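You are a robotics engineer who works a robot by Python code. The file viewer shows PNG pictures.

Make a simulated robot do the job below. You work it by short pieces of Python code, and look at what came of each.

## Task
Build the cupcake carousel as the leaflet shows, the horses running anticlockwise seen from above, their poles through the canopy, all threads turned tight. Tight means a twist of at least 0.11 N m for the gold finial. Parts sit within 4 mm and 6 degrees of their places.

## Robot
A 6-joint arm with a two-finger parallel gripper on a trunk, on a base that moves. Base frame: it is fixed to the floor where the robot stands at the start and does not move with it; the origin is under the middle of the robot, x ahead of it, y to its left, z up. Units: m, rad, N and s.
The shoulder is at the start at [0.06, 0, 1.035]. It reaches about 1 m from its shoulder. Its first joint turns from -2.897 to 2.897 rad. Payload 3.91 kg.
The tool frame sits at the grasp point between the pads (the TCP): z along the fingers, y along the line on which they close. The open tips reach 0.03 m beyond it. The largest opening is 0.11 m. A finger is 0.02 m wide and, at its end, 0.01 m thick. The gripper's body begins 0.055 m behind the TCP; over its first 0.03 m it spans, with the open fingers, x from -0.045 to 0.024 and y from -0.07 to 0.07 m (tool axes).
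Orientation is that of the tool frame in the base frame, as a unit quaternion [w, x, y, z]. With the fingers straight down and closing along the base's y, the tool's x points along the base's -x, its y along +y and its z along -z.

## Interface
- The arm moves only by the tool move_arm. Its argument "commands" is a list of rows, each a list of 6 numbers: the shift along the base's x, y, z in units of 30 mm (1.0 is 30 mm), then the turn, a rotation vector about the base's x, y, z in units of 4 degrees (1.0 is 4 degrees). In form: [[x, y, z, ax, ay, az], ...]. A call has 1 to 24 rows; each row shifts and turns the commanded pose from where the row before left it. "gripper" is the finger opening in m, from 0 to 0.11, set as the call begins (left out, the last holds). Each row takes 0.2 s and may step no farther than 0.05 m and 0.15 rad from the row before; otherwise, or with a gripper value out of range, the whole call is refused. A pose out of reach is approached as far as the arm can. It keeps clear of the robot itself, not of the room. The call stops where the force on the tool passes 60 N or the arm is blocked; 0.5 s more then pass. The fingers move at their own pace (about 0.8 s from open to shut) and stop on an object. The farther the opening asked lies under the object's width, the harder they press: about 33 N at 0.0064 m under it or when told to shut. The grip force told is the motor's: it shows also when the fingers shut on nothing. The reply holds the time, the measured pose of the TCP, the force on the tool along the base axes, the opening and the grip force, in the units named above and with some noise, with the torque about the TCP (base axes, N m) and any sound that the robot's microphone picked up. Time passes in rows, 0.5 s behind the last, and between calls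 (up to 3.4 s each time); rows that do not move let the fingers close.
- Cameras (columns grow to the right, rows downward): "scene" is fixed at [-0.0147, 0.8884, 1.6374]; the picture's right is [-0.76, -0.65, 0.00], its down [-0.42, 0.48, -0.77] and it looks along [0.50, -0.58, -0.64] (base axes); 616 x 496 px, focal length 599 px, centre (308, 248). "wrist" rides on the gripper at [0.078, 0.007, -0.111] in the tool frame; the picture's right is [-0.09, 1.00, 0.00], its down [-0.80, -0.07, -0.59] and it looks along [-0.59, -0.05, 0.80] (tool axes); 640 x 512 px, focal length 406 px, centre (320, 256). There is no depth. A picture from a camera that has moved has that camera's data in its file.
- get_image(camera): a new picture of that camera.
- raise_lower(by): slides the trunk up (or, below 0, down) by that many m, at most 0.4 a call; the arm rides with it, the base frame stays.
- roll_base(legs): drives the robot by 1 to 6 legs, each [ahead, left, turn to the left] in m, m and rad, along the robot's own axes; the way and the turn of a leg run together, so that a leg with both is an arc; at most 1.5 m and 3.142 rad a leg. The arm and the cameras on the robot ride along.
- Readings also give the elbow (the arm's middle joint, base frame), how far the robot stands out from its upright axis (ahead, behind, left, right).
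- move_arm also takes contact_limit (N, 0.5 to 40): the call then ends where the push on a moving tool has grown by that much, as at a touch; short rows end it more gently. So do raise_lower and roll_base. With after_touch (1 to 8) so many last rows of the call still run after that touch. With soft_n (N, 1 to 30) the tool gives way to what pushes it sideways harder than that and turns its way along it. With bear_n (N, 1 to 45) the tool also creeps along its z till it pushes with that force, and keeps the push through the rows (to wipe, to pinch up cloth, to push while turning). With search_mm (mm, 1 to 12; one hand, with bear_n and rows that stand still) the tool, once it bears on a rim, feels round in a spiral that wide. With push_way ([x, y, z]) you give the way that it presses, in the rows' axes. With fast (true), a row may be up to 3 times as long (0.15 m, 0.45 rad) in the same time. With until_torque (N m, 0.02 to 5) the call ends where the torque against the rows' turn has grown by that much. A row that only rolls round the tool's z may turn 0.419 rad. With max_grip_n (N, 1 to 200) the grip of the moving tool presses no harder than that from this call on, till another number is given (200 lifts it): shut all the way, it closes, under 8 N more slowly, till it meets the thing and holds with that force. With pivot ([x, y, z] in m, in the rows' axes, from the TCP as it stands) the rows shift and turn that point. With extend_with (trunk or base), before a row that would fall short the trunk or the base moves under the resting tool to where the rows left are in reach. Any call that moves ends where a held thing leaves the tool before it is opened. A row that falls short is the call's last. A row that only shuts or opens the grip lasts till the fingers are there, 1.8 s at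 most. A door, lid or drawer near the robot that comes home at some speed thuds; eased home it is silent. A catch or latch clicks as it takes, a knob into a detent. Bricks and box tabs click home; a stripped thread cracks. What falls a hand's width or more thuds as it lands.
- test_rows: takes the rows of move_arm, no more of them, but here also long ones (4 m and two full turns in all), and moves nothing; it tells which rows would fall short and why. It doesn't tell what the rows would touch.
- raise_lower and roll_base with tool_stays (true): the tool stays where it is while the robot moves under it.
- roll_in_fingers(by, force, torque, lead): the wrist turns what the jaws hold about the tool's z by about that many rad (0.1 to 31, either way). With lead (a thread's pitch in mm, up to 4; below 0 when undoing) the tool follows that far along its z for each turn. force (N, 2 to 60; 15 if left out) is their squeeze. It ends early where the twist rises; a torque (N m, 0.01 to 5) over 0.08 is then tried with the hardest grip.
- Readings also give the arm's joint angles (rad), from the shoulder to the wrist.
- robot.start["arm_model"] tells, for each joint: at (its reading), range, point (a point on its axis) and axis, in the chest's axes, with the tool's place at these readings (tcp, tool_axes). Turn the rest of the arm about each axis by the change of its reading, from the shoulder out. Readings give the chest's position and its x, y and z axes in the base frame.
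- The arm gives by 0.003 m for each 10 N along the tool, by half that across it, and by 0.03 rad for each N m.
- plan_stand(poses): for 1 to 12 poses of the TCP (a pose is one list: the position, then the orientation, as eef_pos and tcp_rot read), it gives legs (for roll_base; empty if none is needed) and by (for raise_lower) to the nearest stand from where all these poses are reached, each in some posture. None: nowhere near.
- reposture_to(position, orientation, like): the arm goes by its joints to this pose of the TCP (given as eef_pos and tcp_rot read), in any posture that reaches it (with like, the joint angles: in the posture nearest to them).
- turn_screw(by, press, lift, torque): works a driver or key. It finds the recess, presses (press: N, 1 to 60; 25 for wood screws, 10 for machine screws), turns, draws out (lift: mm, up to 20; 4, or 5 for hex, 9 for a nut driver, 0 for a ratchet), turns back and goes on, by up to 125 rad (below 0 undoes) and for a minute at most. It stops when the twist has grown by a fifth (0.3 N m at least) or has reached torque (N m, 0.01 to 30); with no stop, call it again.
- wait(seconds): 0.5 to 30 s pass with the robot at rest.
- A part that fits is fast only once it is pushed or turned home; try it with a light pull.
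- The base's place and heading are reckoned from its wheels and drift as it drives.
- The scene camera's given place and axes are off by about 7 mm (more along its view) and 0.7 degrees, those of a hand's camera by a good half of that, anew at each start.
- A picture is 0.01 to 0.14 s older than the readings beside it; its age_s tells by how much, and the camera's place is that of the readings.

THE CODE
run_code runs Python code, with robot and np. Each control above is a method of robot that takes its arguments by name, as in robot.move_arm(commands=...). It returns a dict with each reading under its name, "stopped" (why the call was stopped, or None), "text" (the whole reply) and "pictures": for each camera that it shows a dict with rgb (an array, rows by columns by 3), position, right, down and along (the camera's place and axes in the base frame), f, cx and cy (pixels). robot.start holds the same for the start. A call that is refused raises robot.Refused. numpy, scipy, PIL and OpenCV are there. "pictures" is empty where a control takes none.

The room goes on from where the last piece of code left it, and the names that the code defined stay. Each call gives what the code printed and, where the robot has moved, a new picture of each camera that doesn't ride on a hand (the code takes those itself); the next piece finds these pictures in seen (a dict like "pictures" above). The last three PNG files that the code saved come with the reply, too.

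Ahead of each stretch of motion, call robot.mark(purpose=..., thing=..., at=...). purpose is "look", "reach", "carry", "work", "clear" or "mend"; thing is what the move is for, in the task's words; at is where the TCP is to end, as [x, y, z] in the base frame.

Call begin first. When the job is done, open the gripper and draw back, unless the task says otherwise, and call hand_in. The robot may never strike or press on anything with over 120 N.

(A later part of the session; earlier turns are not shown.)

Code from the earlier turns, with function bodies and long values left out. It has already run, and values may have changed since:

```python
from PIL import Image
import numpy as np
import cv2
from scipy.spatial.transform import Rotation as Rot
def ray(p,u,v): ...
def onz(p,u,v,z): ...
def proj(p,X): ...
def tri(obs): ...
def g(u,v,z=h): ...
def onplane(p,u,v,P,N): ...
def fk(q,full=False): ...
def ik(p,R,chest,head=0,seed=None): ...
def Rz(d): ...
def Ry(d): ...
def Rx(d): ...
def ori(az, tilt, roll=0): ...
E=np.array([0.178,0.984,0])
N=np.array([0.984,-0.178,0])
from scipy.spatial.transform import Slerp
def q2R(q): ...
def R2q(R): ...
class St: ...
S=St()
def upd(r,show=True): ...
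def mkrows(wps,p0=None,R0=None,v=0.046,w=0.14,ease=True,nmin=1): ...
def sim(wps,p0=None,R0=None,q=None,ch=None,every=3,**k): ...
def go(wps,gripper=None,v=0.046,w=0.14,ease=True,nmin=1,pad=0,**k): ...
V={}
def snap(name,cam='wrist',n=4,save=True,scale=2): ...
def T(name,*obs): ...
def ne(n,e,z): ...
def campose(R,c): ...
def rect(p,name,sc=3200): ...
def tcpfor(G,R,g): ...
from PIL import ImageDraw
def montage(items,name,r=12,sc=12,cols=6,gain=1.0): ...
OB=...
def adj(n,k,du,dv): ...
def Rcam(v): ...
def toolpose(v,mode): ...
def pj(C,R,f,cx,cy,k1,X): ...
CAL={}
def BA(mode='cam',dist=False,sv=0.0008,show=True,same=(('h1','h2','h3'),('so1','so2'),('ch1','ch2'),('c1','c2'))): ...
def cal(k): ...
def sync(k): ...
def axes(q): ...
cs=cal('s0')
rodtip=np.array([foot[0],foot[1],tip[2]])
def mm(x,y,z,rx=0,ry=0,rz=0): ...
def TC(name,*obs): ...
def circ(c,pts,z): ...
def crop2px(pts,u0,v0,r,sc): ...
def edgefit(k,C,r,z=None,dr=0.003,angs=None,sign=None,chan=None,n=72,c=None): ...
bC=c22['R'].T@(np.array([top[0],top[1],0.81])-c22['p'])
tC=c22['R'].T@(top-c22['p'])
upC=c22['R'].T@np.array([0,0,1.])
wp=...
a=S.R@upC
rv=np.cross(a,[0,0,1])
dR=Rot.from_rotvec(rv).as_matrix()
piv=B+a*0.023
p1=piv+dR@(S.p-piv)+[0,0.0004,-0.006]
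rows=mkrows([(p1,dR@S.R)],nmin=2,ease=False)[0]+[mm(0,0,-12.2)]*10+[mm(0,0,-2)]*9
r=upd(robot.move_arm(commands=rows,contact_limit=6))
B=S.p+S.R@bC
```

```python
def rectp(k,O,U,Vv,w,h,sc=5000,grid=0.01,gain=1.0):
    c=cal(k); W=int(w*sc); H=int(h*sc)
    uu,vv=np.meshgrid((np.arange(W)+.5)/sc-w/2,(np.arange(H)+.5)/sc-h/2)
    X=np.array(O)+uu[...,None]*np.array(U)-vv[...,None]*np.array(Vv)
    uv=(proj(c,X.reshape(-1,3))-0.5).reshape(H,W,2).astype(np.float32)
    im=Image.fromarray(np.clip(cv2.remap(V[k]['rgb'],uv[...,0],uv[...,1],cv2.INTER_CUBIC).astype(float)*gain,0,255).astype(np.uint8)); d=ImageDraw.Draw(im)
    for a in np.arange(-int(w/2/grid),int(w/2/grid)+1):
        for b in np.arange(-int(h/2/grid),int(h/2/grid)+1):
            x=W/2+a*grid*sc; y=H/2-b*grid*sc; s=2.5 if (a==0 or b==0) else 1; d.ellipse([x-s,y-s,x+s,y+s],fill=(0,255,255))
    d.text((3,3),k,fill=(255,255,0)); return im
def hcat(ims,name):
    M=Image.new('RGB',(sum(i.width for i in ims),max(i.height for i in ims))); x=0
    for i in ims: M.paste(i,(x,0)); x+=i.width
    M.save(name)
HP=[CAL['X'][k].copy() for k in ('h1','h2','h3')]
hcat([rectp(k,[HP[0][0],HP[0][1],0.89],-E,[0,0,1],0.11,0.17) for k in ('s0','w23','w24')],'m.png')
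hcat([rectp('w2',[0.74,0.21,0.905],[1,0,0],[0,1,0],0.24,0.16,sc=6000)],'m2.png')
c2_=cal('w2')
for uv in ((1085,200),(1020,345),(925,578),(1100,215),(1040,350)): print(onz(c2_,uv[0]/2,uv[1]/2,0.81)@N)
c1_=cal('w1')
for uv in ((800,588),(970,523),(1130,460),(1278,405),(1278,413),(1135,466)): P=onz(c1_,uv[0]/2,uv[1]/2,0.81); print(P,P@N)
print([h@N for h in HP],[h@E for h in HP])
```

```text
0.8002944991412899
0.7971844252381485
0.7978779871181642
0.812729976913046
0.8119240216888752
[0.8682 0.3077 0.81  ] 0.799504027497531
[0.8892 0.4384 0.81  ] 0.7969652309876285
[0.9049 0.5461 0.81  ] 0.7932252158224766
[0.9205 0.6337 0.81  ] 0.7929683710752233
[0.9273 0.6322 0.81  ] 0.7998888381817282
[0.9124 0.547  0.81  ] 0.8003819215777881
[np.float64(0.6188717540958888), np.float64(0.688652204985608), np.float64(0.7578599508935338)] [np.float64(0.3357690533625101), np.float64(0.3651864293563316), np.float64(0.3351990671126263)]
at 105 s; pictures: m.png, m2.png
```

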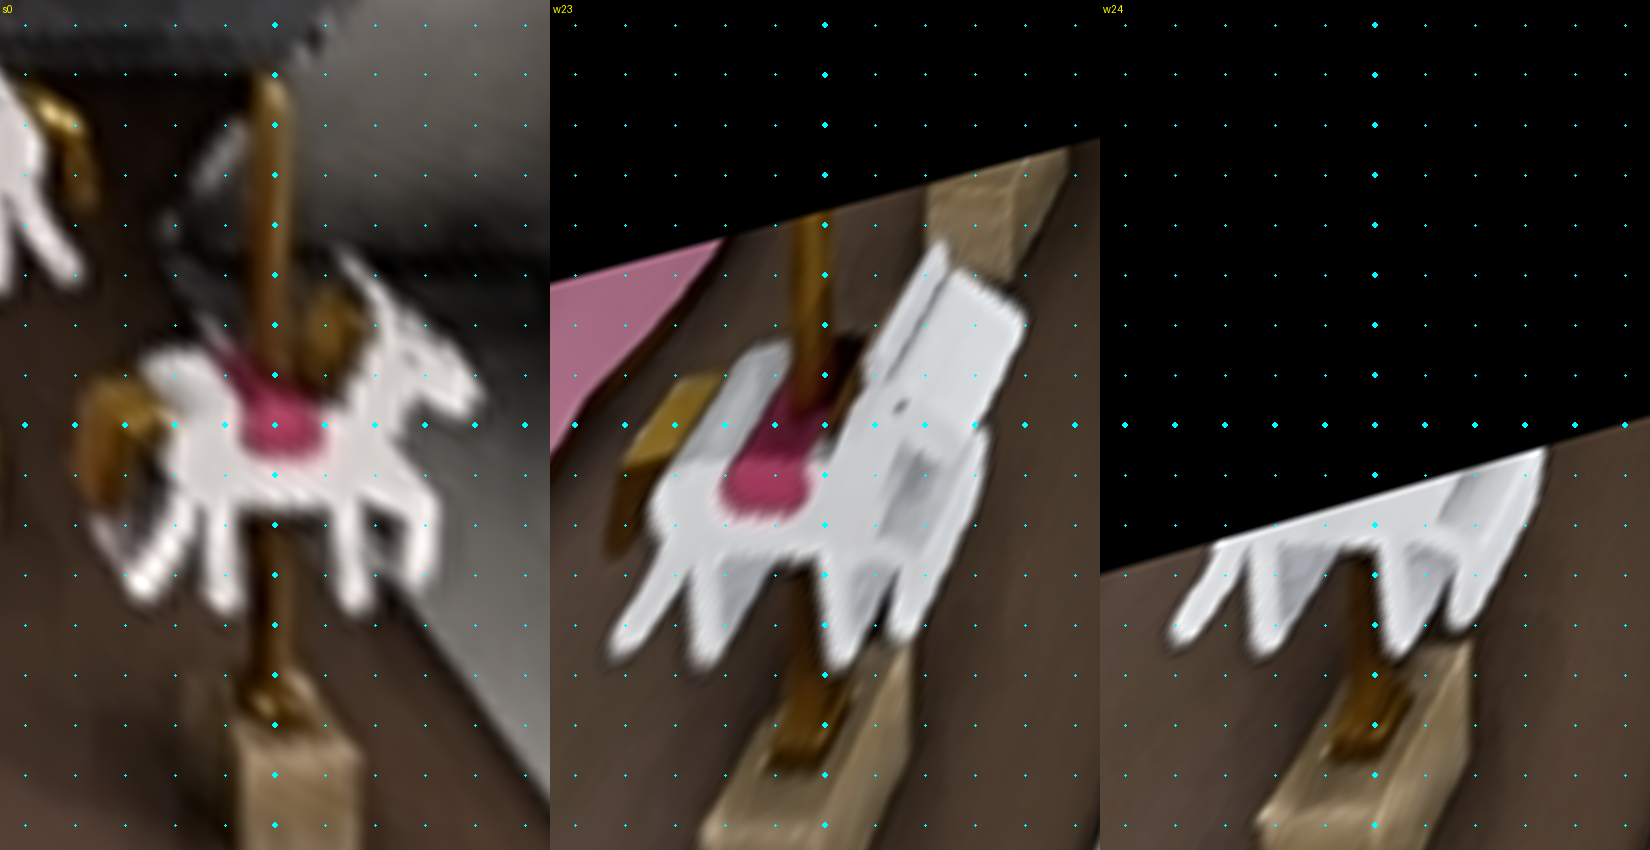

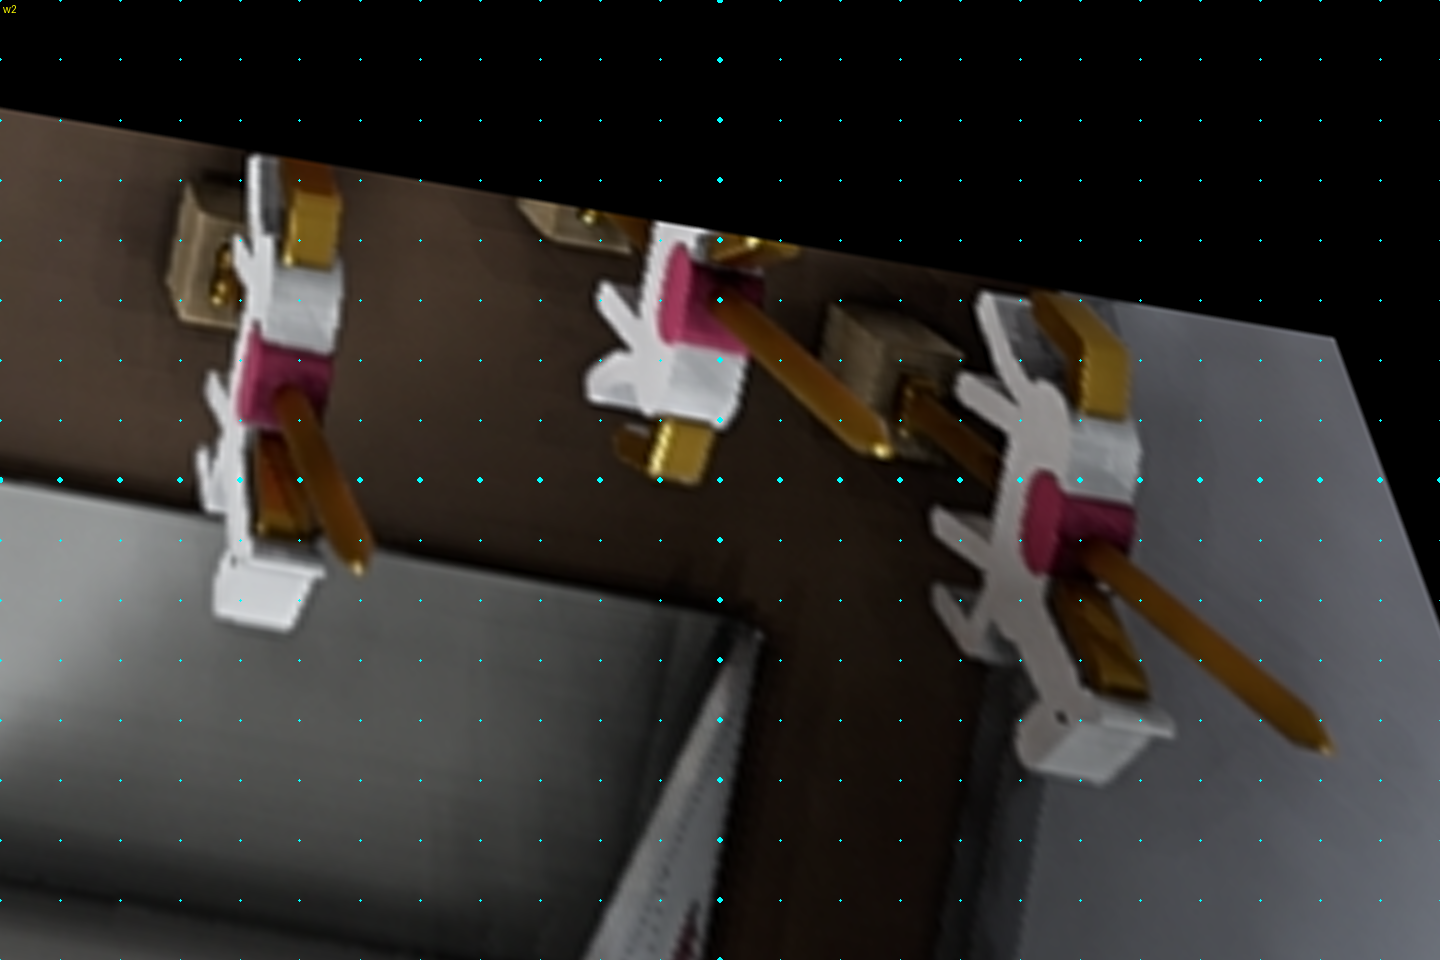

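```python
LT=TC('leaf top',('s0',885/3,462/3),('w2',807/2,497/2)); print(LT@N,LT@E)
P=TC('leaf c1',('s0',*OB['c1']['s0']),('w2',*OB['c1']['w2']),('w23',994/2,502/2),('w25',1183/2,378/2),('w9',1044/2,494/2)); print(P@N,P@E)
P=onz(cal('w2'),1001/2,167/2,0.813); print(P@N,P@E)
AZ0=-10.3
Rh=ori(AZ0,0,0)
pv=np.array([HP[1][0],HP[1][1],0.959+0.047])
Rm=Slerp([0,1],Rot.from_matrix([S.R,Rh]))
wp=[(S.p+[0.002,-0.012,0.06],S.R),([0.428,0.07,1.12],Rm(0.08).as_matrix()),([0.55,0.20,1.145],Rm(0.55).as_matrix()),([0.69,0.255,1.10],Rh),(pv,Rh)]
q=sim(wp,every=1)
```

```text
leaf top [0.6352 0.1687 1.0729] [[-0.1, 0.1], [-0.0, 0.4]]
0.5950612730995245 0.27904388787899304
leaf c1 [0.5922 0.1755 0.8115] [[-0.1, 0.7], [-1.3, 0.9], [0.2, 0.8], [1.1, -0.5], [1.2, -0.2]]
0.5515162398993655 0.2780896114138232
0.7442189290820242 0.27757162509245864
0 [0.419 0.066 0.966] [0.46 0.78 1.69 0.66 1.36 0.5 ] 0.0 elb [0.34 0.03 1.44] fa [0.37 0.01 1.31] wr [ 0.45 -0.09  1.1 ]
1 [0.419 0.061 0.983] [0.47 0.75 1.68 0.64 1.4  0.53] 0.0 elb [0.33 0.03 1.45] fa [0.36 0.01 1.33] wr [ 0.45 -0.09  1.11]
2 [0.421 0.054 1.019] [0.48 0.67 1.66 0.63 1.48 0.58] 0.0 elb [0.3  0.04 1.46] fa [0.35 0.02 1.35] wr [ 0.45 -0.1   1.15]
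3 [0.423 0.057 1.064] [0.47 0.57 1.64 0.61 1.57 0.63] 0.0 elb [0.27 0.06 1.48] fa [0.33 0.03 1.38] wr [ 0.46 -0.09  1.2 ]
4 [0.426 0.065 1.109] [0.43 0.48 1.6  0.6  1.65 0.69] 0.0 elb [0.24 0.08 1.5 ] fa [0.31 0.05 1.4 ] wr [ 0.46 -0.08  1.25]
5 [0.436 0.082 1.127] [0.35 0.43 1.58 0.57 1.64 0.69] 0.0 elb [0.23 0.1  1.51] fa [0.31 0.07 1.41] wr [ 0.48 -0.05  1.28]
6 [0.456 0.109 1.135] [0.24 0.41 1.55 0.54 1.6  0.69] 0.0 elb [0.23 0.12 1.51] fa [0.31 0.09 1.42] wr [ 0.5  -0.01  1.29]
7 [0.485 0.142 1.14 ] [0.12 0.42 1.5  0.5  1.56 0.71] 0.0 elb [0.23 0.13 1.51] fa [0.32 0.12 1.42] wr [0.53 0.04 1.31]
8 [0.516 0.174 1.144] [0.   0.45 1.42 0.44 1.53 0.72] 0.0 elb [0.24 0.14 1.51] fa [0.34 0.14 1.42] wr [0.56 0.09 1.32]
9 [0.547 0.198 1.145] [-0.08  0.49  1.35  0.38  1.5   0.71] 0.0 elb [0.26 0.16 1.5 ] fa [0.36 0.17 1.42] wr [0.59 0.13 1.33]
10 [0.576 0.215 1.143] [-0.15  0.54  1.28  0.3   1.48  0.68] 0.0 elb [0.28 0.17 1.49] fa [0.37 0.19 1.42] wr [0.61 0.16 1.34]
11 [0.607 0.231 1.136] [-0.2   0.59  1.21  0.22  1.45  0.64] 0.0 elb [0.3  0.19 1.48] fa [0.39 0.21 1.41] wr [0.64 0.19 1.34]
12 [0.639 0.244 1.126] [-0.25  0.66  1.14  0.14  1.41  0.58] 0.0 elb [0.32 0.2  1.47] fa [0.42 0.22 1.39] wr [0.66 0.22 1.33]
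13 [0.669 0.253 1.112] [-0.28  0.72  1.09  0.06  1.37  0.52] 0.0 elb [0.34 0.21 1.45] fa [0.43 0.24 1.38] wr [0.68 0.24 1.32]
14 [0.698 0.255 1.093] [-0.29  0.78  1.04 -0.    1.32  0.47] 0.0 elb [0.36 0.22 1.44] fa [0.45 0.25 1.36] wr [0.7  0.25 1.3 ]
15 [0.722 0.249 1.055] [-0.27  0.87  1.   -0.    1.28  0.45] 0.0 elb [0.39 0.22 1.41] fa [0.48 0.25 1.33] wr [0.72 0.25 1.26]
16 [0.736 0.241 1.022] [-0.25  0.93  0.97 -0.    1.24  0.43] 0.0 elb [0.41 0.22 1.39] fa [0.5  0.25 1.31] wr [0.74 0.24 1.23]
17 [0.743 0.237 1.006] [-0.24  0.96  0.96 -0.    1.22  0.42] 0.0 elb [0.42 0.22 1.38] fa [0.5  0.24 1.3 ] wr [0.74 0.24 1.21]
at 105 s; pictures: none, as the robot has not moved
```

```python
from scipy.spatial import cKDTree
def boxpts(x,y,z,s=0.005):
    g=[np.linspace(a,b,max(2,int(np.ceil((b-a)/s))+1)) for a,b in (x,y,z)]
    P=np.array(np.meshgrid(*g)).reshape(3,-1).T
    m=np.zeros(len(P),bool)
    for i,(a,b) in enumerate((x,y,z)): m|=np.isclose(P[:,i],a)|np.isclose(P[:,i],b)
    return P[m]
def cylpts(a,b,r,s=0.006):
    a=np.array(a,float);b=np.array(b,float);d=b-a;L=np.linalg.norm(d);d/=L;u=np.cross(d,[0.3,0.5,0.81]);u/=np.linalg.norm(u);w=np.cross(d,u)
    t=np.linspace(0,2*np.pi,max(6,int(2*np.pi*r/s)),endpoint=False); ring=np.outer(np.cos(t),u)+np.outer(np.sin(t),w)
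    return np.vstack([a+d*h+r*ring for h in np.linspace(0,L,max(2,int(L/s)+1))]+[e+f*r*ring for e in (a,b) for f in (0.05,0.35,0.7)])
def handpts(op):
    P=[boxpts((-0.045,0.024),(-0.07,0.07),(-0.115,-0.055)),cylpts([0,0,-0.115],[0,0,-0.25],0.045),boxpts((0.06,0.112),(-0.015,0.029),(-0.145,-0.095))]
    for s in (1,-1):
        P.append(boxpts((-0.01,0.01),sorted((s*op/2,s*(op/2+0.01))),(0.005,0.03),0.004)); P.append(boxpts((-0.01,0.01),sorted((s*op/2,s*(op/2+0.016))),(-0.055,0.005),0.004))
    return np.vstack(P)
a_,b_=np.meshgrid(np.linspace(0,1,100),np.linspace(-0.145,0.279,130))
leaf=np.array([ne(0.595+t*0.15,e,1.074-t*0.262) for t,e in zip(a_.ravel(),b_.ravel())])
def horsepts(tip,head):
    R=Rz(head); P=np.vstack([cylpts([0,0,-0.149],[0,0,0],0.0033,0.003),boxpts((-0.04,0.035),(-0.0075,0.0075),(-0.104,-0.062),0.004),boxpts((0.01,0.04),(-0.0075,0.0075),(-0.065,-0.038),0.004)])
    return P@R.T+tip
OBS={'leaf':leaf,'rod':cylpts([0.4163,0.0797,0.98],[0.4163,0.0797,1.057],0.004,0.003),'col':cylpts([0.4163,0.0797,0.85],[0.4163,0.0797,0.985],0.017,0.004),
 'h1':horsepts(HP[0],259.7),'h2':horsepts(HP[1],79.7),'h3':horsepts(HP[2],259.7)}
def clear(wps,op,held=None,skip=(),p0=None,R0=None,**k):
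    rows,pk,rk=mkrows(wps,p0,R0,v=0.015,w=0.05,ease=False); Hn=handpts(op); out={}
    for nme,O in OBS.items():
        if nme in skip: continue
        t=cKDTree(O); d=[t.query(Hn@rk[i].as_matrix().T+pk[i])[0].min() for i in range(len(pk))]; i=int(np.argmin(d)); out[nme]=(round(d[i]*1000),pk[i].round(3).tolist())
        if held is not None:
            d=[t.query(held@rk[i].as_matrix().T+pk[i])[0].min() for i in range(len(pk))]; i=int(np.argmin(d)); out[nme+'/held']=(round(d[i]*1000),pk[i].round(3).tolist())
    out['wall']=round(1000*min(0.80-((Hn@rk[i].as_matrix().T+pk[i])@N).max() for i in range(len(pk))))
    print({k:v for k,v in out.items() if (v if k=='wall' else v[0])<70})
clear(wp+[(pv-[0,0,0.05],Rh)],0.05)
wp=[(S.p+[0.002,-0.012,0.06],S.R),([0.428,0.07,1.12],Rm(0.08).as_matrix()),([0.55,0.225,1.15],Rm(0.55).as_matrix()),([0.70,0.27,1.10],Rh),(pv,Rh)]
clear(wp+[(pv-[0,0,0.05],Rh)],0.05)
```

```text
{'leaf': (33, [0.743, 0.237, 0.956]), 'rod': (19, [0.424, 0.059, 1.082]), 'col': (7, [0.42, 0.058, 0.994]), 'h1': (53, [0.743, 0.237, 0.956]), 'h2': (5, [0.743, 0.237, 0.956]), 'h3': (52, [0.743, 0.237, 0.956]), 'wall': 66}
{'leaf': (33, [0.743, 0.237, 0.956]), 'rod': (19, [0.424, 0.059, 1.084]), 'col': (6, [0.42, 0.058, 0.995]), 'h1': (53, [0.743, 0.237, 0.956]), 'h2': (5, [0.743, 0.237, 0.956]), 'h3': (52, [0.743, 0.237, 0.956]), 'wall': 66}
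at 105 s; pictures: none, as the robot has not moved
```

```python
robot.mark(purpose='clear',thing='column',at=[0.428,0.07,1.12])
upd(robot.move_arm(commands=[[0]*6],gripper=0.052),show=False); sync('w25')
robot.mark(purpose='reach',thing='horse',at=(pv-[0,0,0.05]).tolist())
go(wp,pad=4)
snap('w26',n=6); sync('w26'); c26=cal('w26'); print(proj(c26,HP))
```

```text
t 111.3 p [0.7421 0.2376 1.0055] z [ 0.0002  0.002  -1.    ] x [-0.9842  0.1773  0.0002] F [-0.7, -0.4, 0.4] T [0.0, 0.02, -0.01] open 0.0517 0.1 q [-0.234, 0.958, 0.0, 0.969, 0.0, 1.215, 0.415] stop None
   err mm [-0.6  0.8 -0.5] deg [ 0.11 -0.01  0.09]
[[206.3738 -16.8883]
 [316.4079 176.1602]
 [270.7312 301.1037]]
at 111 s; pictures: scene, w26.png
```

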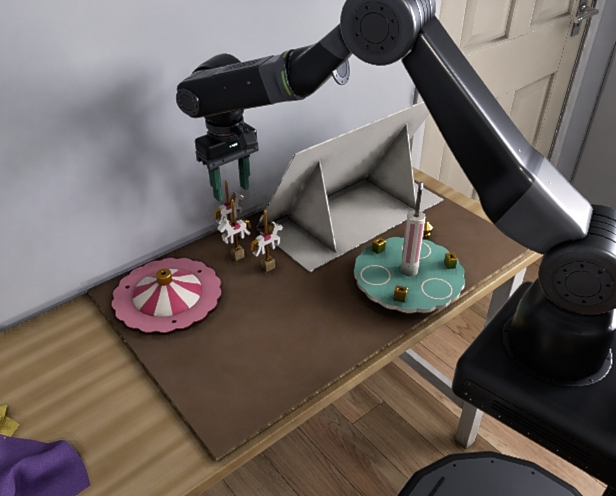

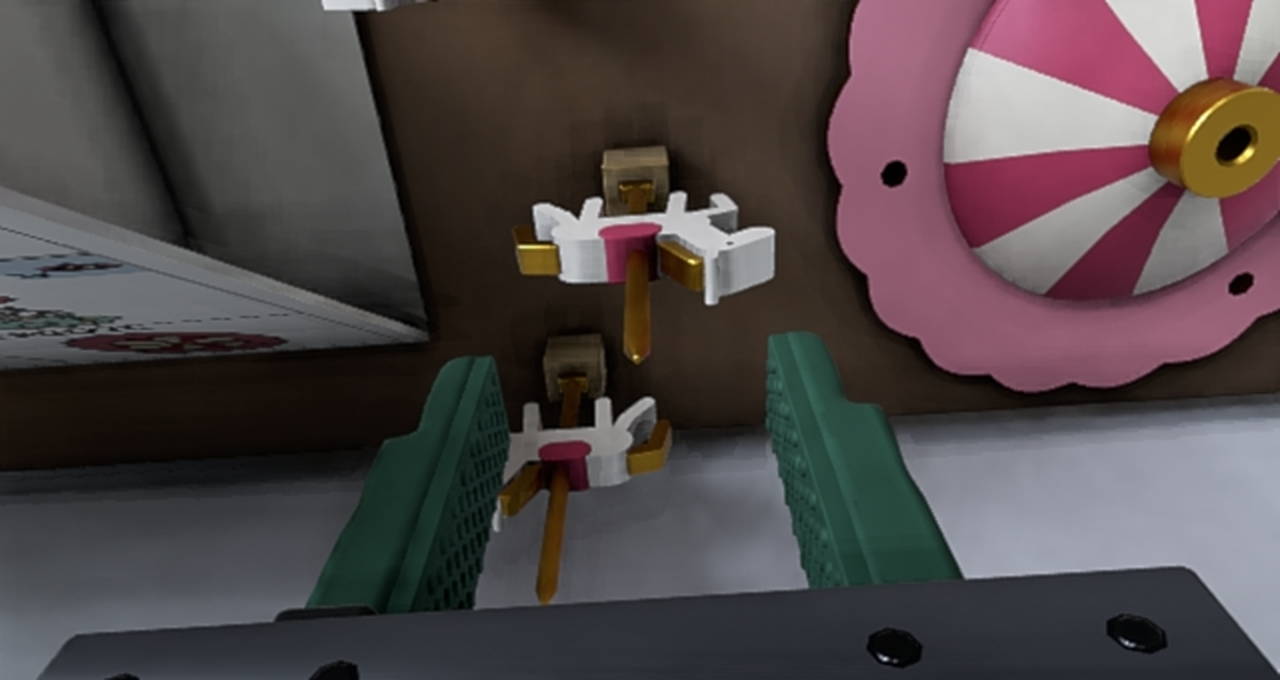

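```python
NEW={'h2':{'w26':(637,360)},'h3':{'w26':(545,600)},'knob':{'w26':(1235,145)},'ch2':{'w26':(894,173)},'ch3':{'w26':(1241,283),'s0':(382*2/3,861*2/3)},
'c1':{'w23':(994,502),'w24':(1036,468),'w25':(1183,378),'w8':(1026,430),'w9':(1044,494),'w11':(1078,479)},
'ch1':{'w23':(1188,107),'w24':(1253,24),'w8':(1241,24),'w9':(1269,67.5),'w16':(1259,52)},
'so1':{'w8':(881,45),'w9':(894,86),'w11':(913,39)},'so3':{'w13':(611,167),'w14':(570,22),'s0':(673.5*2/3,1205*2/3)},
'hub':{'w13':(657.6,449.2),'w14':(638,403)},'col':{'w20':(646,418.5),'w21':(623,349)},
'sA':{'w20':(783.5,196.5),'w21':(820,59),'s22':(452*2,257*2)},'sB':{'w20':(1240,101),'s22':(378.5*2,241*2)},'hub2':{'w20':(975,36)},
'washer':{'w6':(631,422.5)}}
items=[(k,u/2,v/2,n) for n,d in NEW.items() for k,(u,v) in d.items()]
montage(items,'m.png',r=12,sc=10,cols=7)
```

```text
at 111 s; pictures: m.png
```

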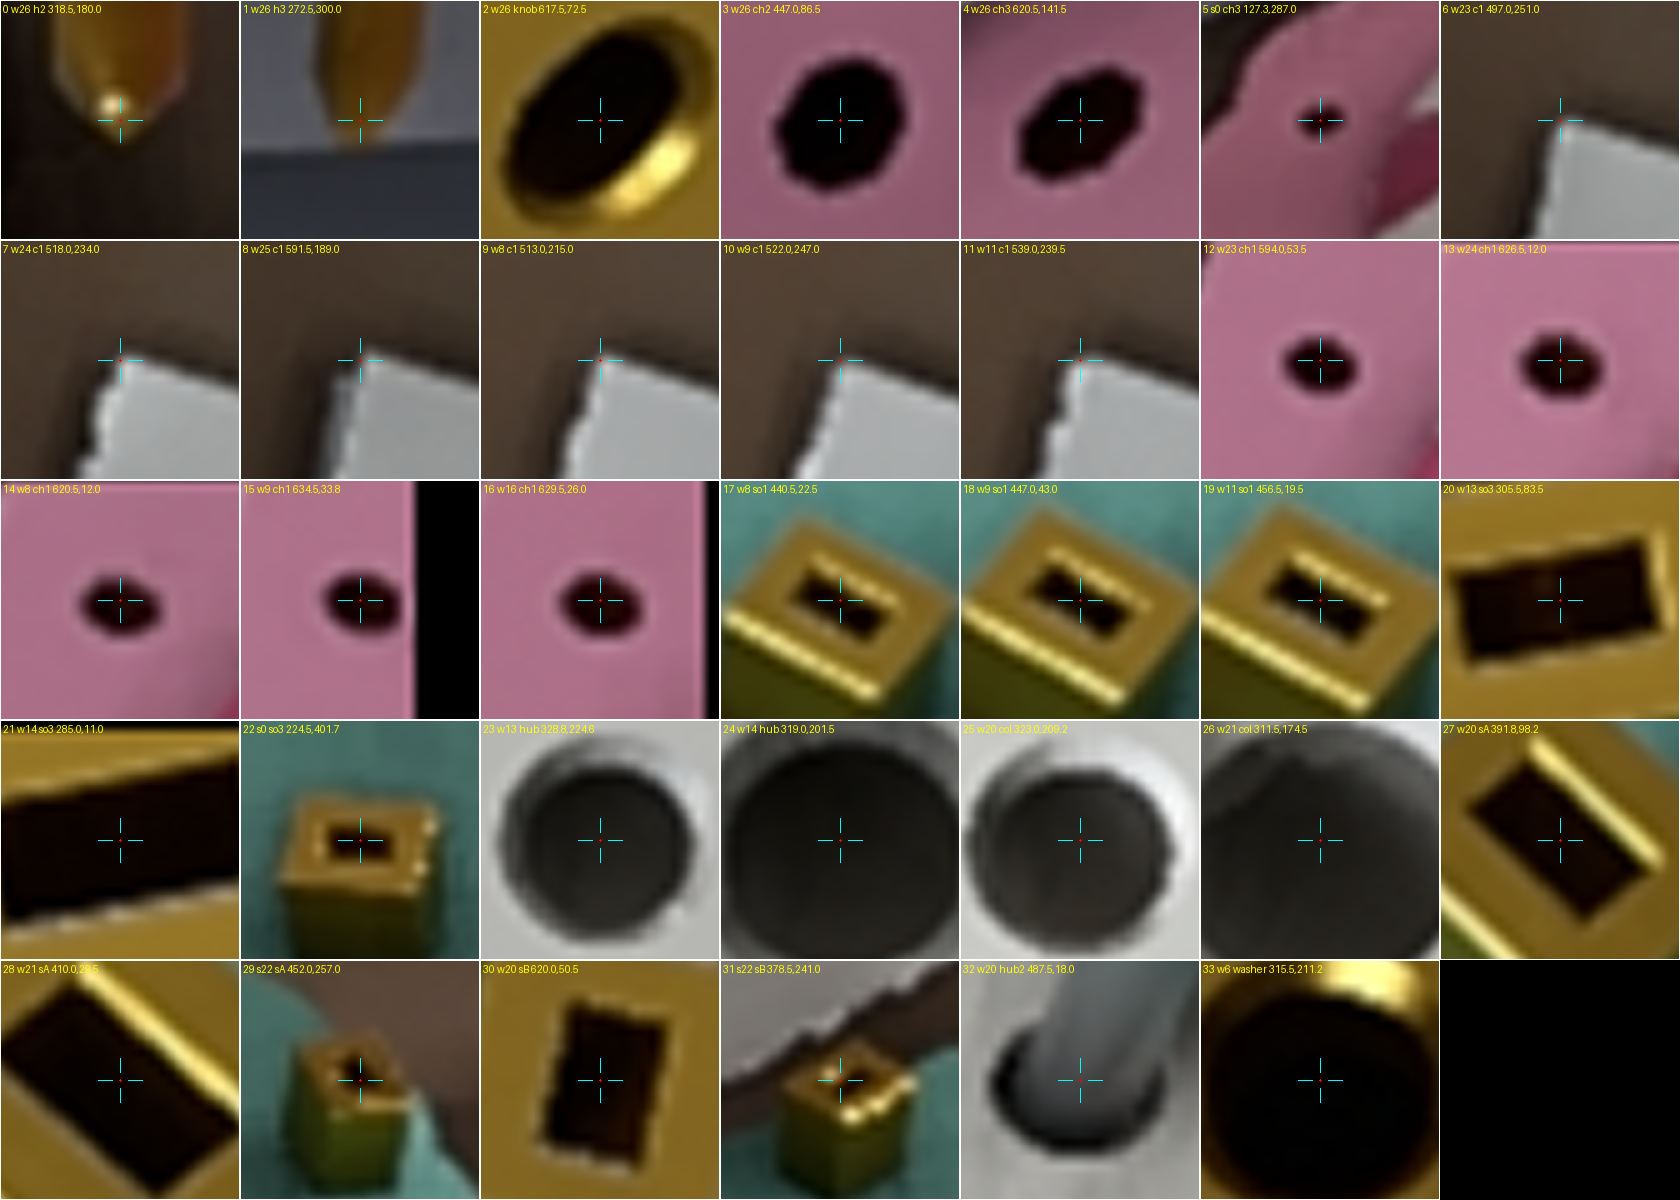

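```python
ADJ={0:(0,8),1:(0,16),2:(8,3),3:(0,3),4:(0,4),6:(-3,0),7:(0,-4),8:(-2,-6),9:(-2,-3),10:(-3,-2),11:(-3,-4),12:(0,5),13:(0,6),14:(0,6),15:(2,5),16:(0,5),17:(0,2),18:(0,-1),19:(0,2),20:(0,0),22:(-1,2),23:(0,-2),25:(3,-3),27:(4,-3),29:(-6,-7),30:(3,3),31:(10,-2),32:(-3,3)}
OLD=dict(CAL)
for i,(k,u,v,n) in enumerate(items):
    d=ADJ.get(i,(0,0)); OB.setdefault(n,{})[k]=(u+d[0]/10,v+d[1]/10)
del OB['hub2']
OB['rodtip']={'s0':(421.2,183.0),'w8':(319.2,160.2),'w9':(317.5,223.5),'w11':(316.3,192.3)}
sm=(('h1','h2','h3'),('so1','so2','so3'),('ch1','ch2','ch3'),('c1','c2'),('sA','sB'))
BA('eef',False,sv=0.001,show=False,same=sm);BA('cam',True,sv=0.001,show=False,same=sm);BA('cam',False,sv=0.001,same=sm)
```

```text
eef False cost 34.0 mount [-1.5929 -0.4544 -1.0445] [-0.3023  0.3161 -0.1574] scene [ 0.3215  5.5199 -0.5908] [0.528  0.2381 0.3846] k [-0.  0. -0.  0.]
cam True cost 32.5 mount [-1.4394 -0.2825 -0.7089] [-0.414   0.276  -0.1966] scene [ 0.8933  5.777  -0.1149] [0.5542 0.2464 0.3197] k [-0.0033 -0.0032 -0.0001  0.0008]
cam False cost 33.1 mount [-1.4347 -0.3539 -0.9243] [-0.375   0.299  -0.1927] scene [ 1.4774  5.3756 -0.7738] [0.552  0.2551 0.3126] k [-0. -0. -0.  0.]
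c1       [0.5937 0.1757 0.81  ] [('s0', [-0.6, 0.4]), ('w1', [0.2, 0.3]), ('w2', [-0.4, 0.5]), ('w23', [0.2, -0.1]), ('w24', [-0.2, -0.2]), ('w25', [0.0, 0.0]), ('w8', [0.1, 0.0]), ('w9', [0.1, 0.4]), ('w11', [-0.2, -0.2])]
c2       [ 0.5151 -0.2369  0.8102] [('s0', [-0.3, 0.3]), ('w4', [-0.0, 0.1])]
rodfoot  [0.4161 0.0794 0.8302] [('s0', [-0.1, -0.0]), ('w1', [0.2, -0.2]), ('w2', [-0.1, 0.3])]
fin      [ 0.4745 -0.0823  0.8519] [('s0', [-0.4, -0.4]), ('w1', [-0.2, 0.2]), ('w2', [0.1, -0.5]), ('w4', [-0.0, 0.0]), ('w5', [-0.1, 0.1])]
washer   [ 0.4778 -0.1759  0.8191] [('s0', [0.3, 0.1]), ('w2', [-0.4, -0.0]), ('w4', [0.1, 0.1]), ('w5', [0.1, -0.1]), ('w6', [-0.0, 0.0])]
col      [ 0.3373 -0.0833  0.9194] [('s0', [0.1, 0.2]), ('w4', [-0.1, -0.0]), ('w20', [0.2, 0.1]), ('w21', [-0.0, -0.1])]
hub      [0.5192 0.4616 0.842 ] [('s0', [0.2, -0.1]), ('w1', [0.3, -0.1]), ('w13', [0.2, 0.0]), ('w14', [-0.2, 0.0])]
knob     [0.7676 0.4111 0.8653] [('s0', [-0.0, 0.1]), ('w1', [-0.4, -0.2]), ('w26', [0.1, 0.2])]
ch1      [0.6941 0.4544 0.8145] [('s0', [0.1, 0.1]), ('w1', [0.2, -0.0]), ('w23', [-0.1, 0.2]), ('w24', [0.2, 0.1]), ('w8', [-0.1, 0.2]), ('w9', [-0.1, -0.1]), ('w16', [0.1, -0.0])]
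ch2      [0.7661 0.3258 0.8144] [('s0', [0.3, -0.2]), ('w1', [-0.0, -0.2]), ('w26', [0.1, 0.1])]
so1      [0.4829 0.3851 0.8401] [('s0', [0.0, 0.1]), ('w1', [-0.2, 0.0]), ('w8', [0.0, 0.0]), ('w9', [-0.0, 0.0]), ('w11', [0.2, -0.2])]
so2      [0.6047 0.4676 0.8402] [('s0', [-0.0, 0.1]), ('w1', [-0.0, 0.0])]
h1       [0.6697 0.2203 0.9573] [('s0', [0.1, -0.3]), ('w2', [-0.0, -0.1])]
h2       [0.7448 0.2369 0.9575] [('s0', [-0.1, 0.2]), ('w2', [0.8, -0.1]), ('w26', [-0.3, -0.4])]
h3       [0.8077 0.1945 0.9572] [('s0', [0.2, -0.2]), ('w2', [-0.2, -0.1]), ('w26', [0.0, 0.2])]
ch3      [0.8417 0.4523 0.8142] [('w26', [0.1, 0.0]), ('s0', [0.3, -0.2])]
so3      [0.4717 0.5319 0.8404] [('w13', [-0.3, 0.1]), ('w14', [0.2, 0.0]), ('s0', [-0.1, 0.2])]
sA       [0.3624 0.0129 0.8734] [('w20', [-0.1, -0.2]), ('w21', [0.1, 0.2]), ('s22', [-0.0, -0.1])]
sB       [0.4995 0.0649 0.8734] [('w20', [0.0, 0.0]), ('s22', [0.1, 0.1])]
rodtip   [0.4159 0.0794 1.0563] [('s0', [0.0, -0.0]), ('w8', [-0.1, -0.1]), ('w9', [0.1, -0.2]), ('w11', [0.0, 0.2])]
tipw [[-0.2, -0.6], [0.7, 1.6], [-0.3, -0.3], [-0.5, -0.0], [1.6, -0.2], [1.0, 0.8], [-1.8, -0.3], [-1.1, -0.8]]
tips [[0.0, 0.2], [-0.3, -0.3], [-0.2, 0.2], [0.0, -0.5], [-0.1, 0.1], [0.3, -0.0], [0.1, -0.1]]
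w1 [ 0.2  2.7 -0.8] [-0.01  0.15  0.06]
w11 [ 0.2 -1.  -0.3] [0.11 0.01 0.01]
w13 [ 0.3 -1.  -0.3] [-0.01 -0.    0.03]
w14 [-0.4 -0.4 -0.3] [-0.   -0.   -0.02]
w16 [0.3 0.1 0.3] [ 0.02 -0.02 -0.01]
w2 [-0.3  0.8  0.3] [ 0.03  0.05 -0.01]
w20 [1.1 0.3 0.6] [ 0.03 -0.01  0.01]
w21 [ 0.4 -0.5 -0.7] [-0.02 -0.   -0.02]
w23 [ 0.3 -0.1 -0.4] [-0.04  0.01  0.01]
w24 [-0.5  0.7  0.1] [ 0.04  0.01 -0.01]
w25 [ 0.3 -0.   0.1] [ 0.   -0.01 -0.  ]
w26 [-1.4  0.1  1.3] [ 0.08 -0.05 -0.02]
w3 [-0.2  0.1 -0.5] [-0.01  0.    0.  ]
w4 [-0.2 -0.7  0. ] [-0.02  0.01  0.  ]
w5 [ 0.2  0.2 -0.1] [-0.   -0.01  0.01]
w6 [-0.4  0.1  0. ] [0. 0. 0.]
w8 [-0.7 -0.2 -0.2] [-0.06  0.02 -0.02]
w9 [0.7 1.1 0.5] [-0.04 -0.01 -0.01]
at 111 s; pictures: none, as the robot has not moved
```

```python
cs=cal('s0'); HP=[CAL['X'][k].copy() for k in ('h1','h2','h3')]; sync('w26'); c26=cal('w26')
t2=onz(c26,318.5,180.8,0.9562); print(t2, onz(c26,636/2,191/2,0.833))
a=onz(c26,559/2,280/2,0.893); b=onz(c26,655/2,277/2,0.897); print(a,b)
hcat([rectp('w26',[t2[0],t2[1],z],E,-N,0.10,0.07,sc=8000) for z in (0.833,0.897)],'m.png')
tgt=np.array([t2[0],t2[1],0.9562-0.0305+0.03])
go([(tgt,Rh)],v=0.02,gripper=0.026,pad=2)
snap('w27',n=6); sync('w27'); c27=cal('w27'); print(S.p,proj(c27,t2), S.R.T@(t2-S.p))
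```

```text
[0.7464 0.2367 0.9562] [0.7442 0.2367 0.833 ]
[0.7463 0.2137 0.893 ] [0.751  0.2405 0.897 ]
t 112.6 p [0.7437 0.2374 0.9576] z [ 0.0023  0.0038 -1.    ] x [-0.9842  0.1773 -0.0016] F [0.3, -0.5, 0.3] T [-0.02, -0.02, -0.01] open 0.0256 0.1 q [-0.232, 1.018, 0.0, 0.997, 0.003, 1.121, 0.412] stop None
   err mm [-2.7  0.7  1.9] deg [ 0.22 -0.13  0.09]
[0.7452 0.2368 0.9583] [[318.036  238.0233]] [-0.0011  0.0001  0.0021]
at 113 s; pictures: scene, m.png, w27.png
```

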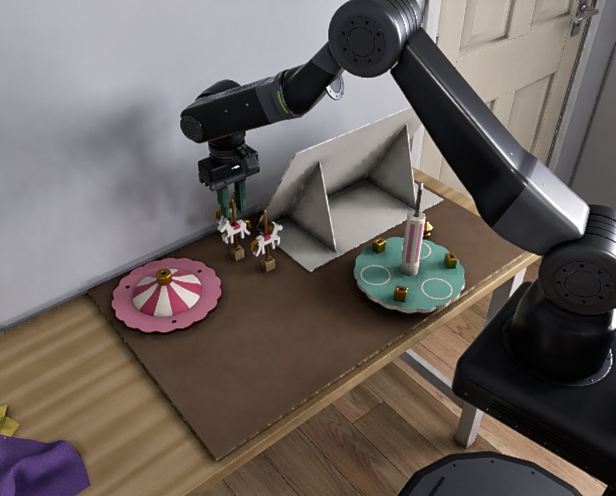

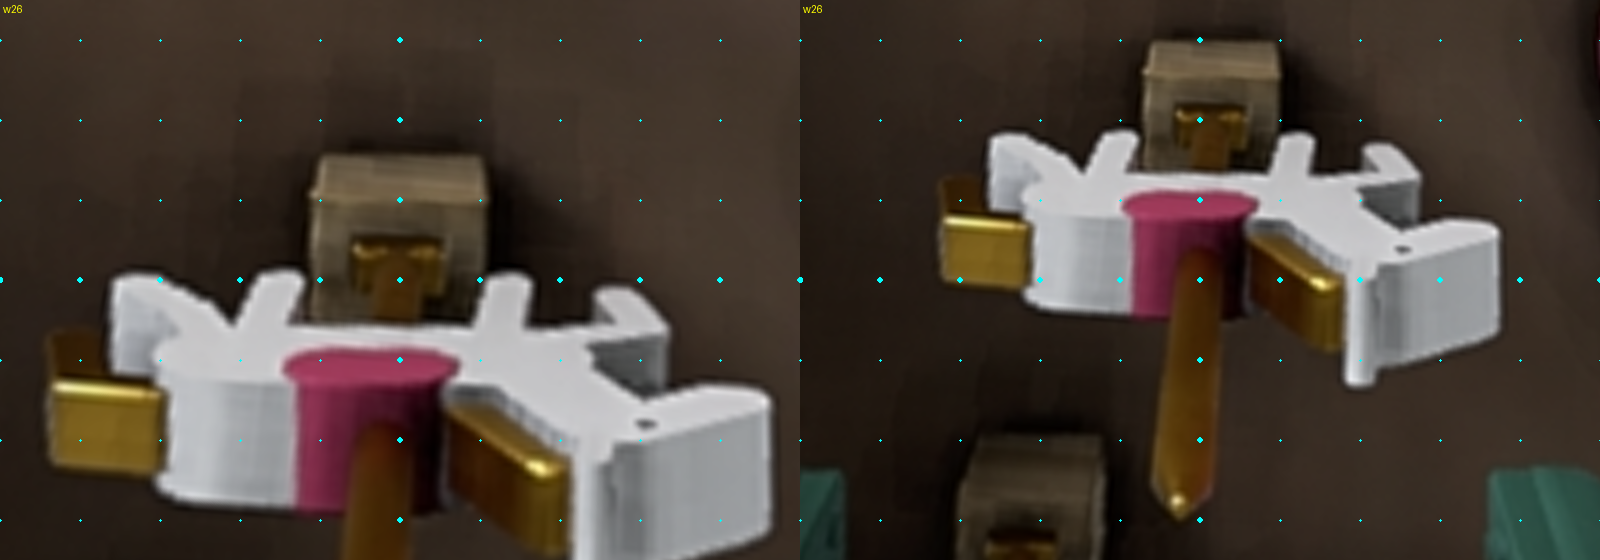

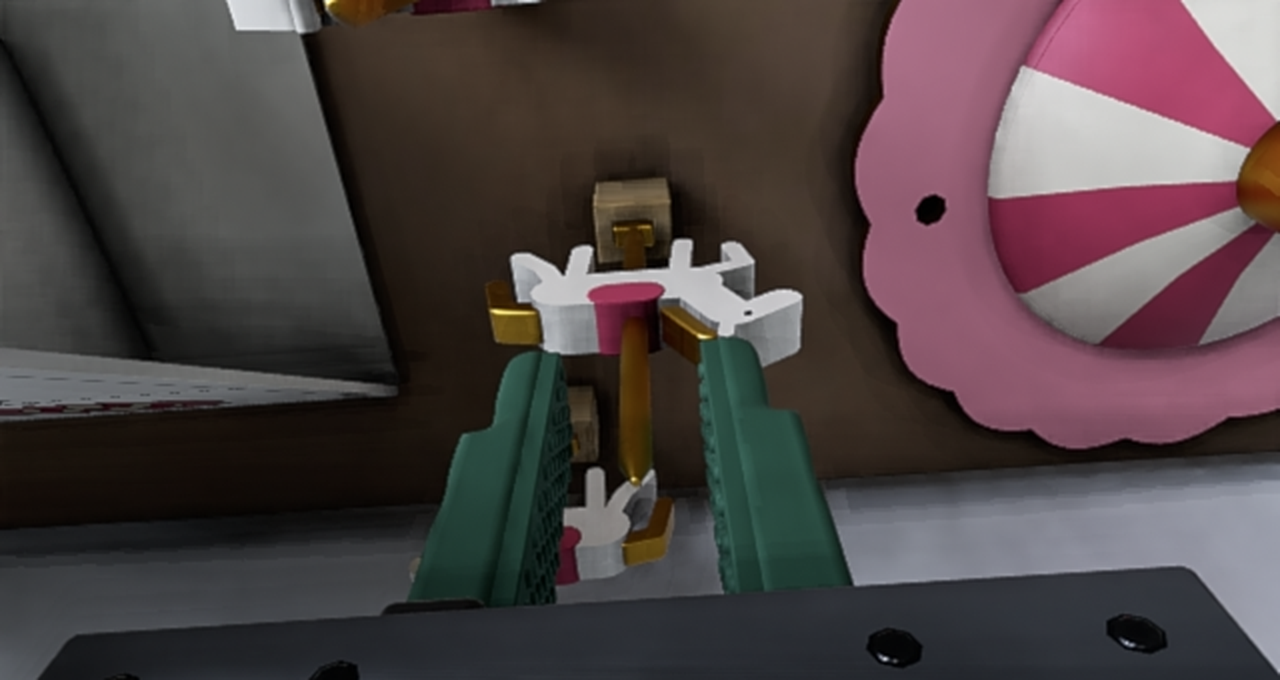

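```python
r=upd(robot.move_arm(commands=[mm(0.5,0,-2)]+[[0]*6]*4,gripper=0.0))
snap('w28',n=6,save=False); sync('w28'); c28=cal('w28')
robot.mark(purpose='carry',thing='horse',at=[0.4995,0.065,0.998])
r=upd(robot.move_arm(commands=[mm(0,0,3),mm(0,0,5)]+[mm(0,0,8)]*4+[[0]*6]*2,contact_limit=12))
snap('w29',n=8); sync('w29'); c29=cal('w29'); snap('s29','scene',n=8,save=False)
montage([('w28',316,140),('w29',316,140),('s29',236,235)],'m.png',r=55,sc=6,cols=3,gain=1.3)
```

```text
t 113.7 p [0.7452 0.2369 0.956 ] z [ 0.0002  0.002  -1.    ] x [-0.9842  0.1773  0.0002] F [0.1, -0.8, 0.4] T [-0.03, 0.0, -0.01] open 0.0048 33.2 q [-0.232, 1.023, 0.0, 0.993, 0.003, 1.119, 0.41] stop None
t 115.9 p [0.7443 0.2373 0.9956] z [ 0.0004  0.004  -1.    ] x [-0.9842  0.1773  0.0004] F [0.3, 0.2, -0.9] T [0.03, -0.01, -0.01] open 0.0048 33.3 q [-0.232, 0.972, 0.0, 0.97, 0.003, 1.194, 0.412] stop None
at 116 s; pictures: scene, w29.png, m.png
```

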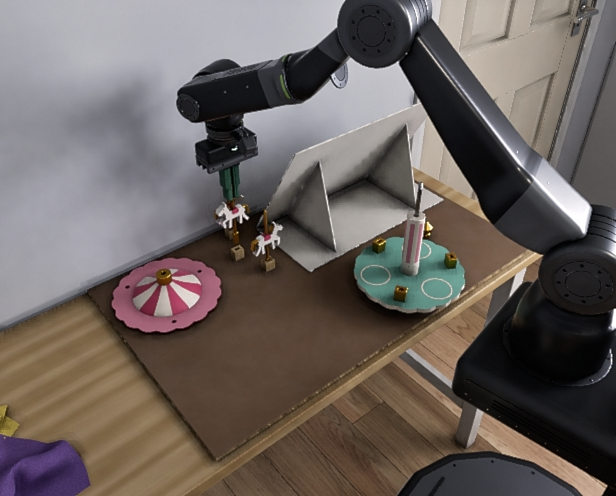

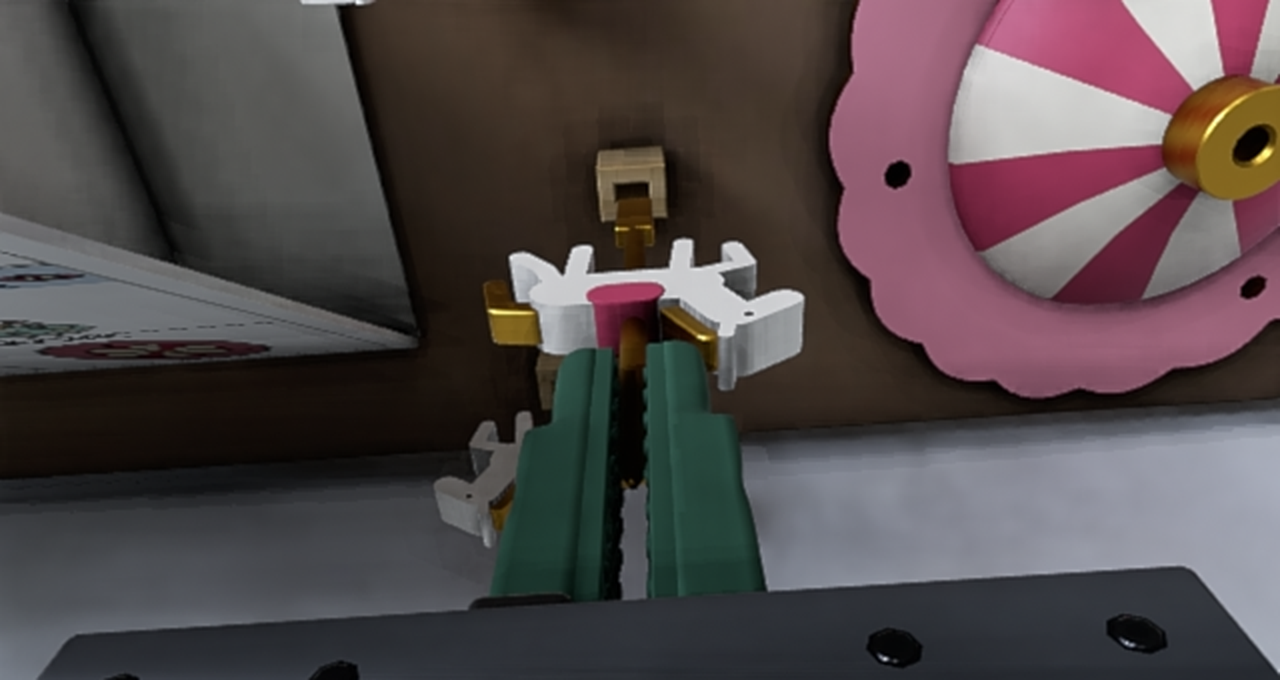

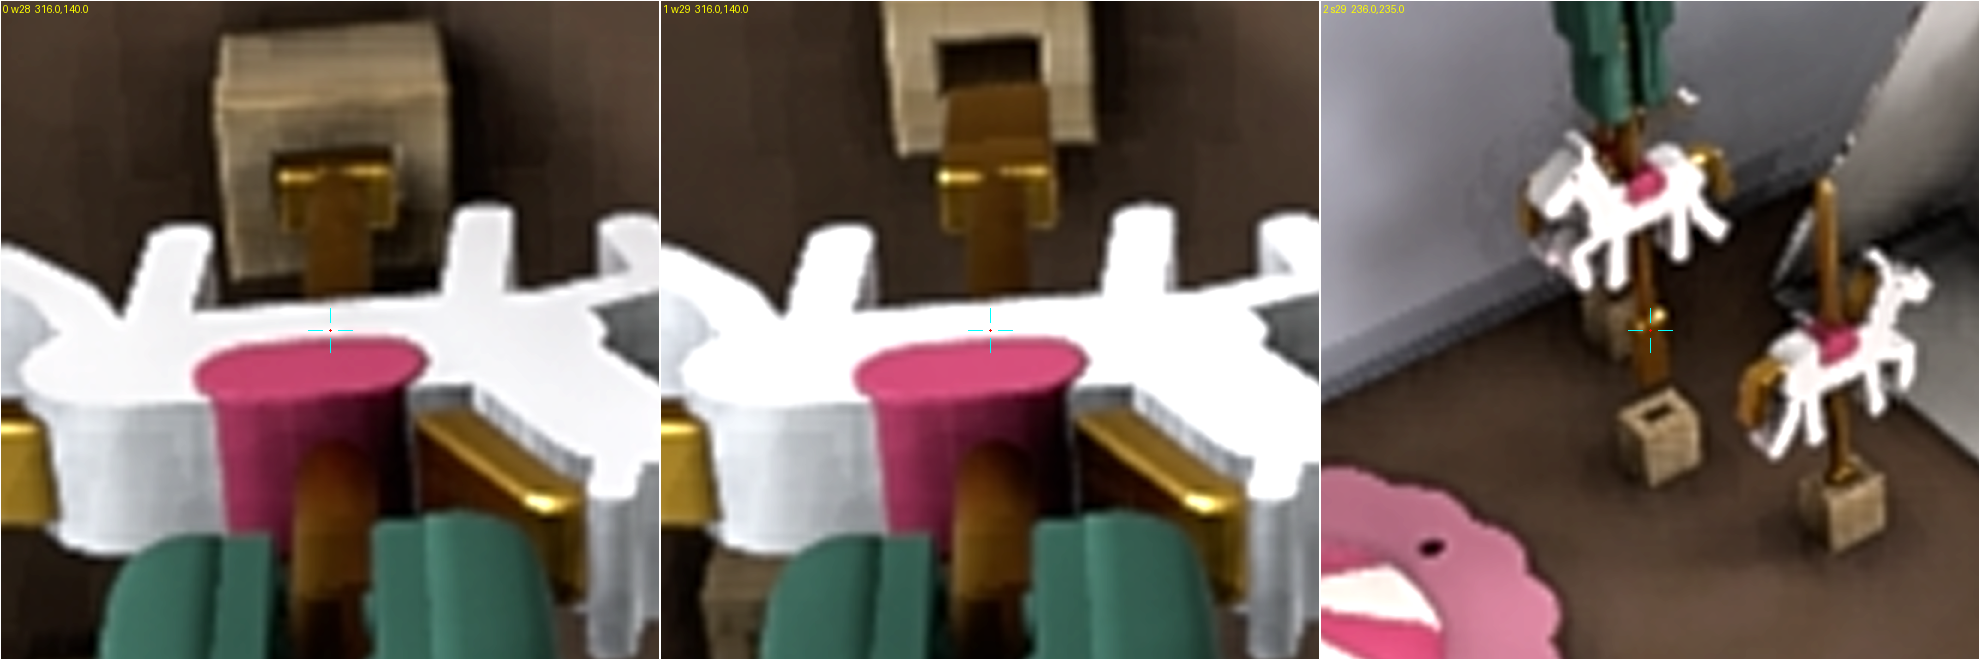

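```python
def toolcam(k):
    R=CAL['Rm']; return dict(position=CAL['Cm'],right=R[:,0],down=R[:,1],along=R[:,2],f=405.7,cx=320,cy=256,rgb=V[k]['rgb'])
def rectt(k,O,U,Vv,w,h,sc=10000,grid=0.005,gain=1.3,c=None):
    c=c or toolcam(k); W=int(w*sc); H=int(h*sc)
    uu,vv=np.meshgrid((np.arange(W)+.5)/sc-w/2,(np.arange(H)+.5)/sc-h/2)
    X=np.array(O)+uu[...,None]*np.array(U)-vv[...,None]*np.array(Vv)
    uv=(proj(c,X.reshape(-1,3))-0.5).reshape(H,W,2).astype(np.float32)
    im=Image.fromarray(np.clip(cv2.remap(V[k]['rgb'],uv[...,0],uv[...,1],cv2.INTER_CUBIC).astype(float)*gain,0,255).astype(np.uint8)); d=ImageDraw.Draw(im)
    for a in np.arange(-int(w/2/grid),int(w/2/grid)+1):
        for b in np.arange(-int(h/2/grid),int(h/2/grid)+1):
            x=W/2+a*grid*sc; y=H/2-b*grid*sc; s=2.5 if (a==0 or b==0) else 1.2; d.ellipse([x-s,y-s,x+s,y+s],fill=(0,255,255))
    d.text((3,3),k,fill=(255,255,0)); return im
print('tcp at grasp',c28['p'],'now',c29['p'])
P=TC('tab bottom near edge',('w29',317.4,99.3),('s29',237.3,244.6)); print(c29['R'].T@(P-c29['p']))
P=TC('holder top',('w29',315.9,96.0),('w28',316.6,115.0),('s29',237.4,248.5)); 
tc=toolcam('w29')
for z in (0.143,0.146): print('bottom',onz(tc,309.3,100,z),onz(tc,325.5,98.7,z))
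for z in (0.121,0.124): print('top',[onz(tc,*uv,z) for uv in ((307.3,115),(326.5,113.7),(308.2,123.8),(327.2,122.7))])
print('tip',onz(tc,316,243,0.0))
hcat([rectt('w29',[0,0,0.146],[0,1,0],[1,0,0],0.04,0.05,sc=14000),rectt('w29',[0,0,0.059],[0,1,0],[1,0,0],0.085,0.05,sc=14000)],'m.png')
```

```text
tcp at grasp [0.7468 0.2356 0.9567] now [0.7454 0.2366 0.9956]
tab bottom near edge [0.7433 0.237  0.8428] [[-0.4, -0.3], [-0.1, -0.0]]
[ 0.0022 -0.0001  0.1529]
holder top [0.7455 0.2357 0.8302] [[0.0, 1.3], [-0.2, -1.7], [-0.1, -0.0]]
bottom [ 0.0048 -0.0046  0.143 ] [0.0047 0.0053 0.143 ]
bottom [ 0.0039 -0.0047  0.146 ] [0.0039 0.0053 0.146 ]
top [array([ 0.0028, -0.0056,  0.121 ]), array([0.0026, 0.0054, 0.121 ]), array([-0.0023, -0.0056,  0.121 ]), array([-0.0025,  0.0054,  0.121 ])]
top [array([ 0.0018, -0.0057,  0.124 ]), array([0.0017, 0.0054, 0.124 ]), array([-0.0033, -0.0057,  0.124 ]), array([-0.0036,  0.0054,  0.124 ])]
tip [-0.0017 -0.0006  0.    ]
at 116 s; pictures: m.png
```

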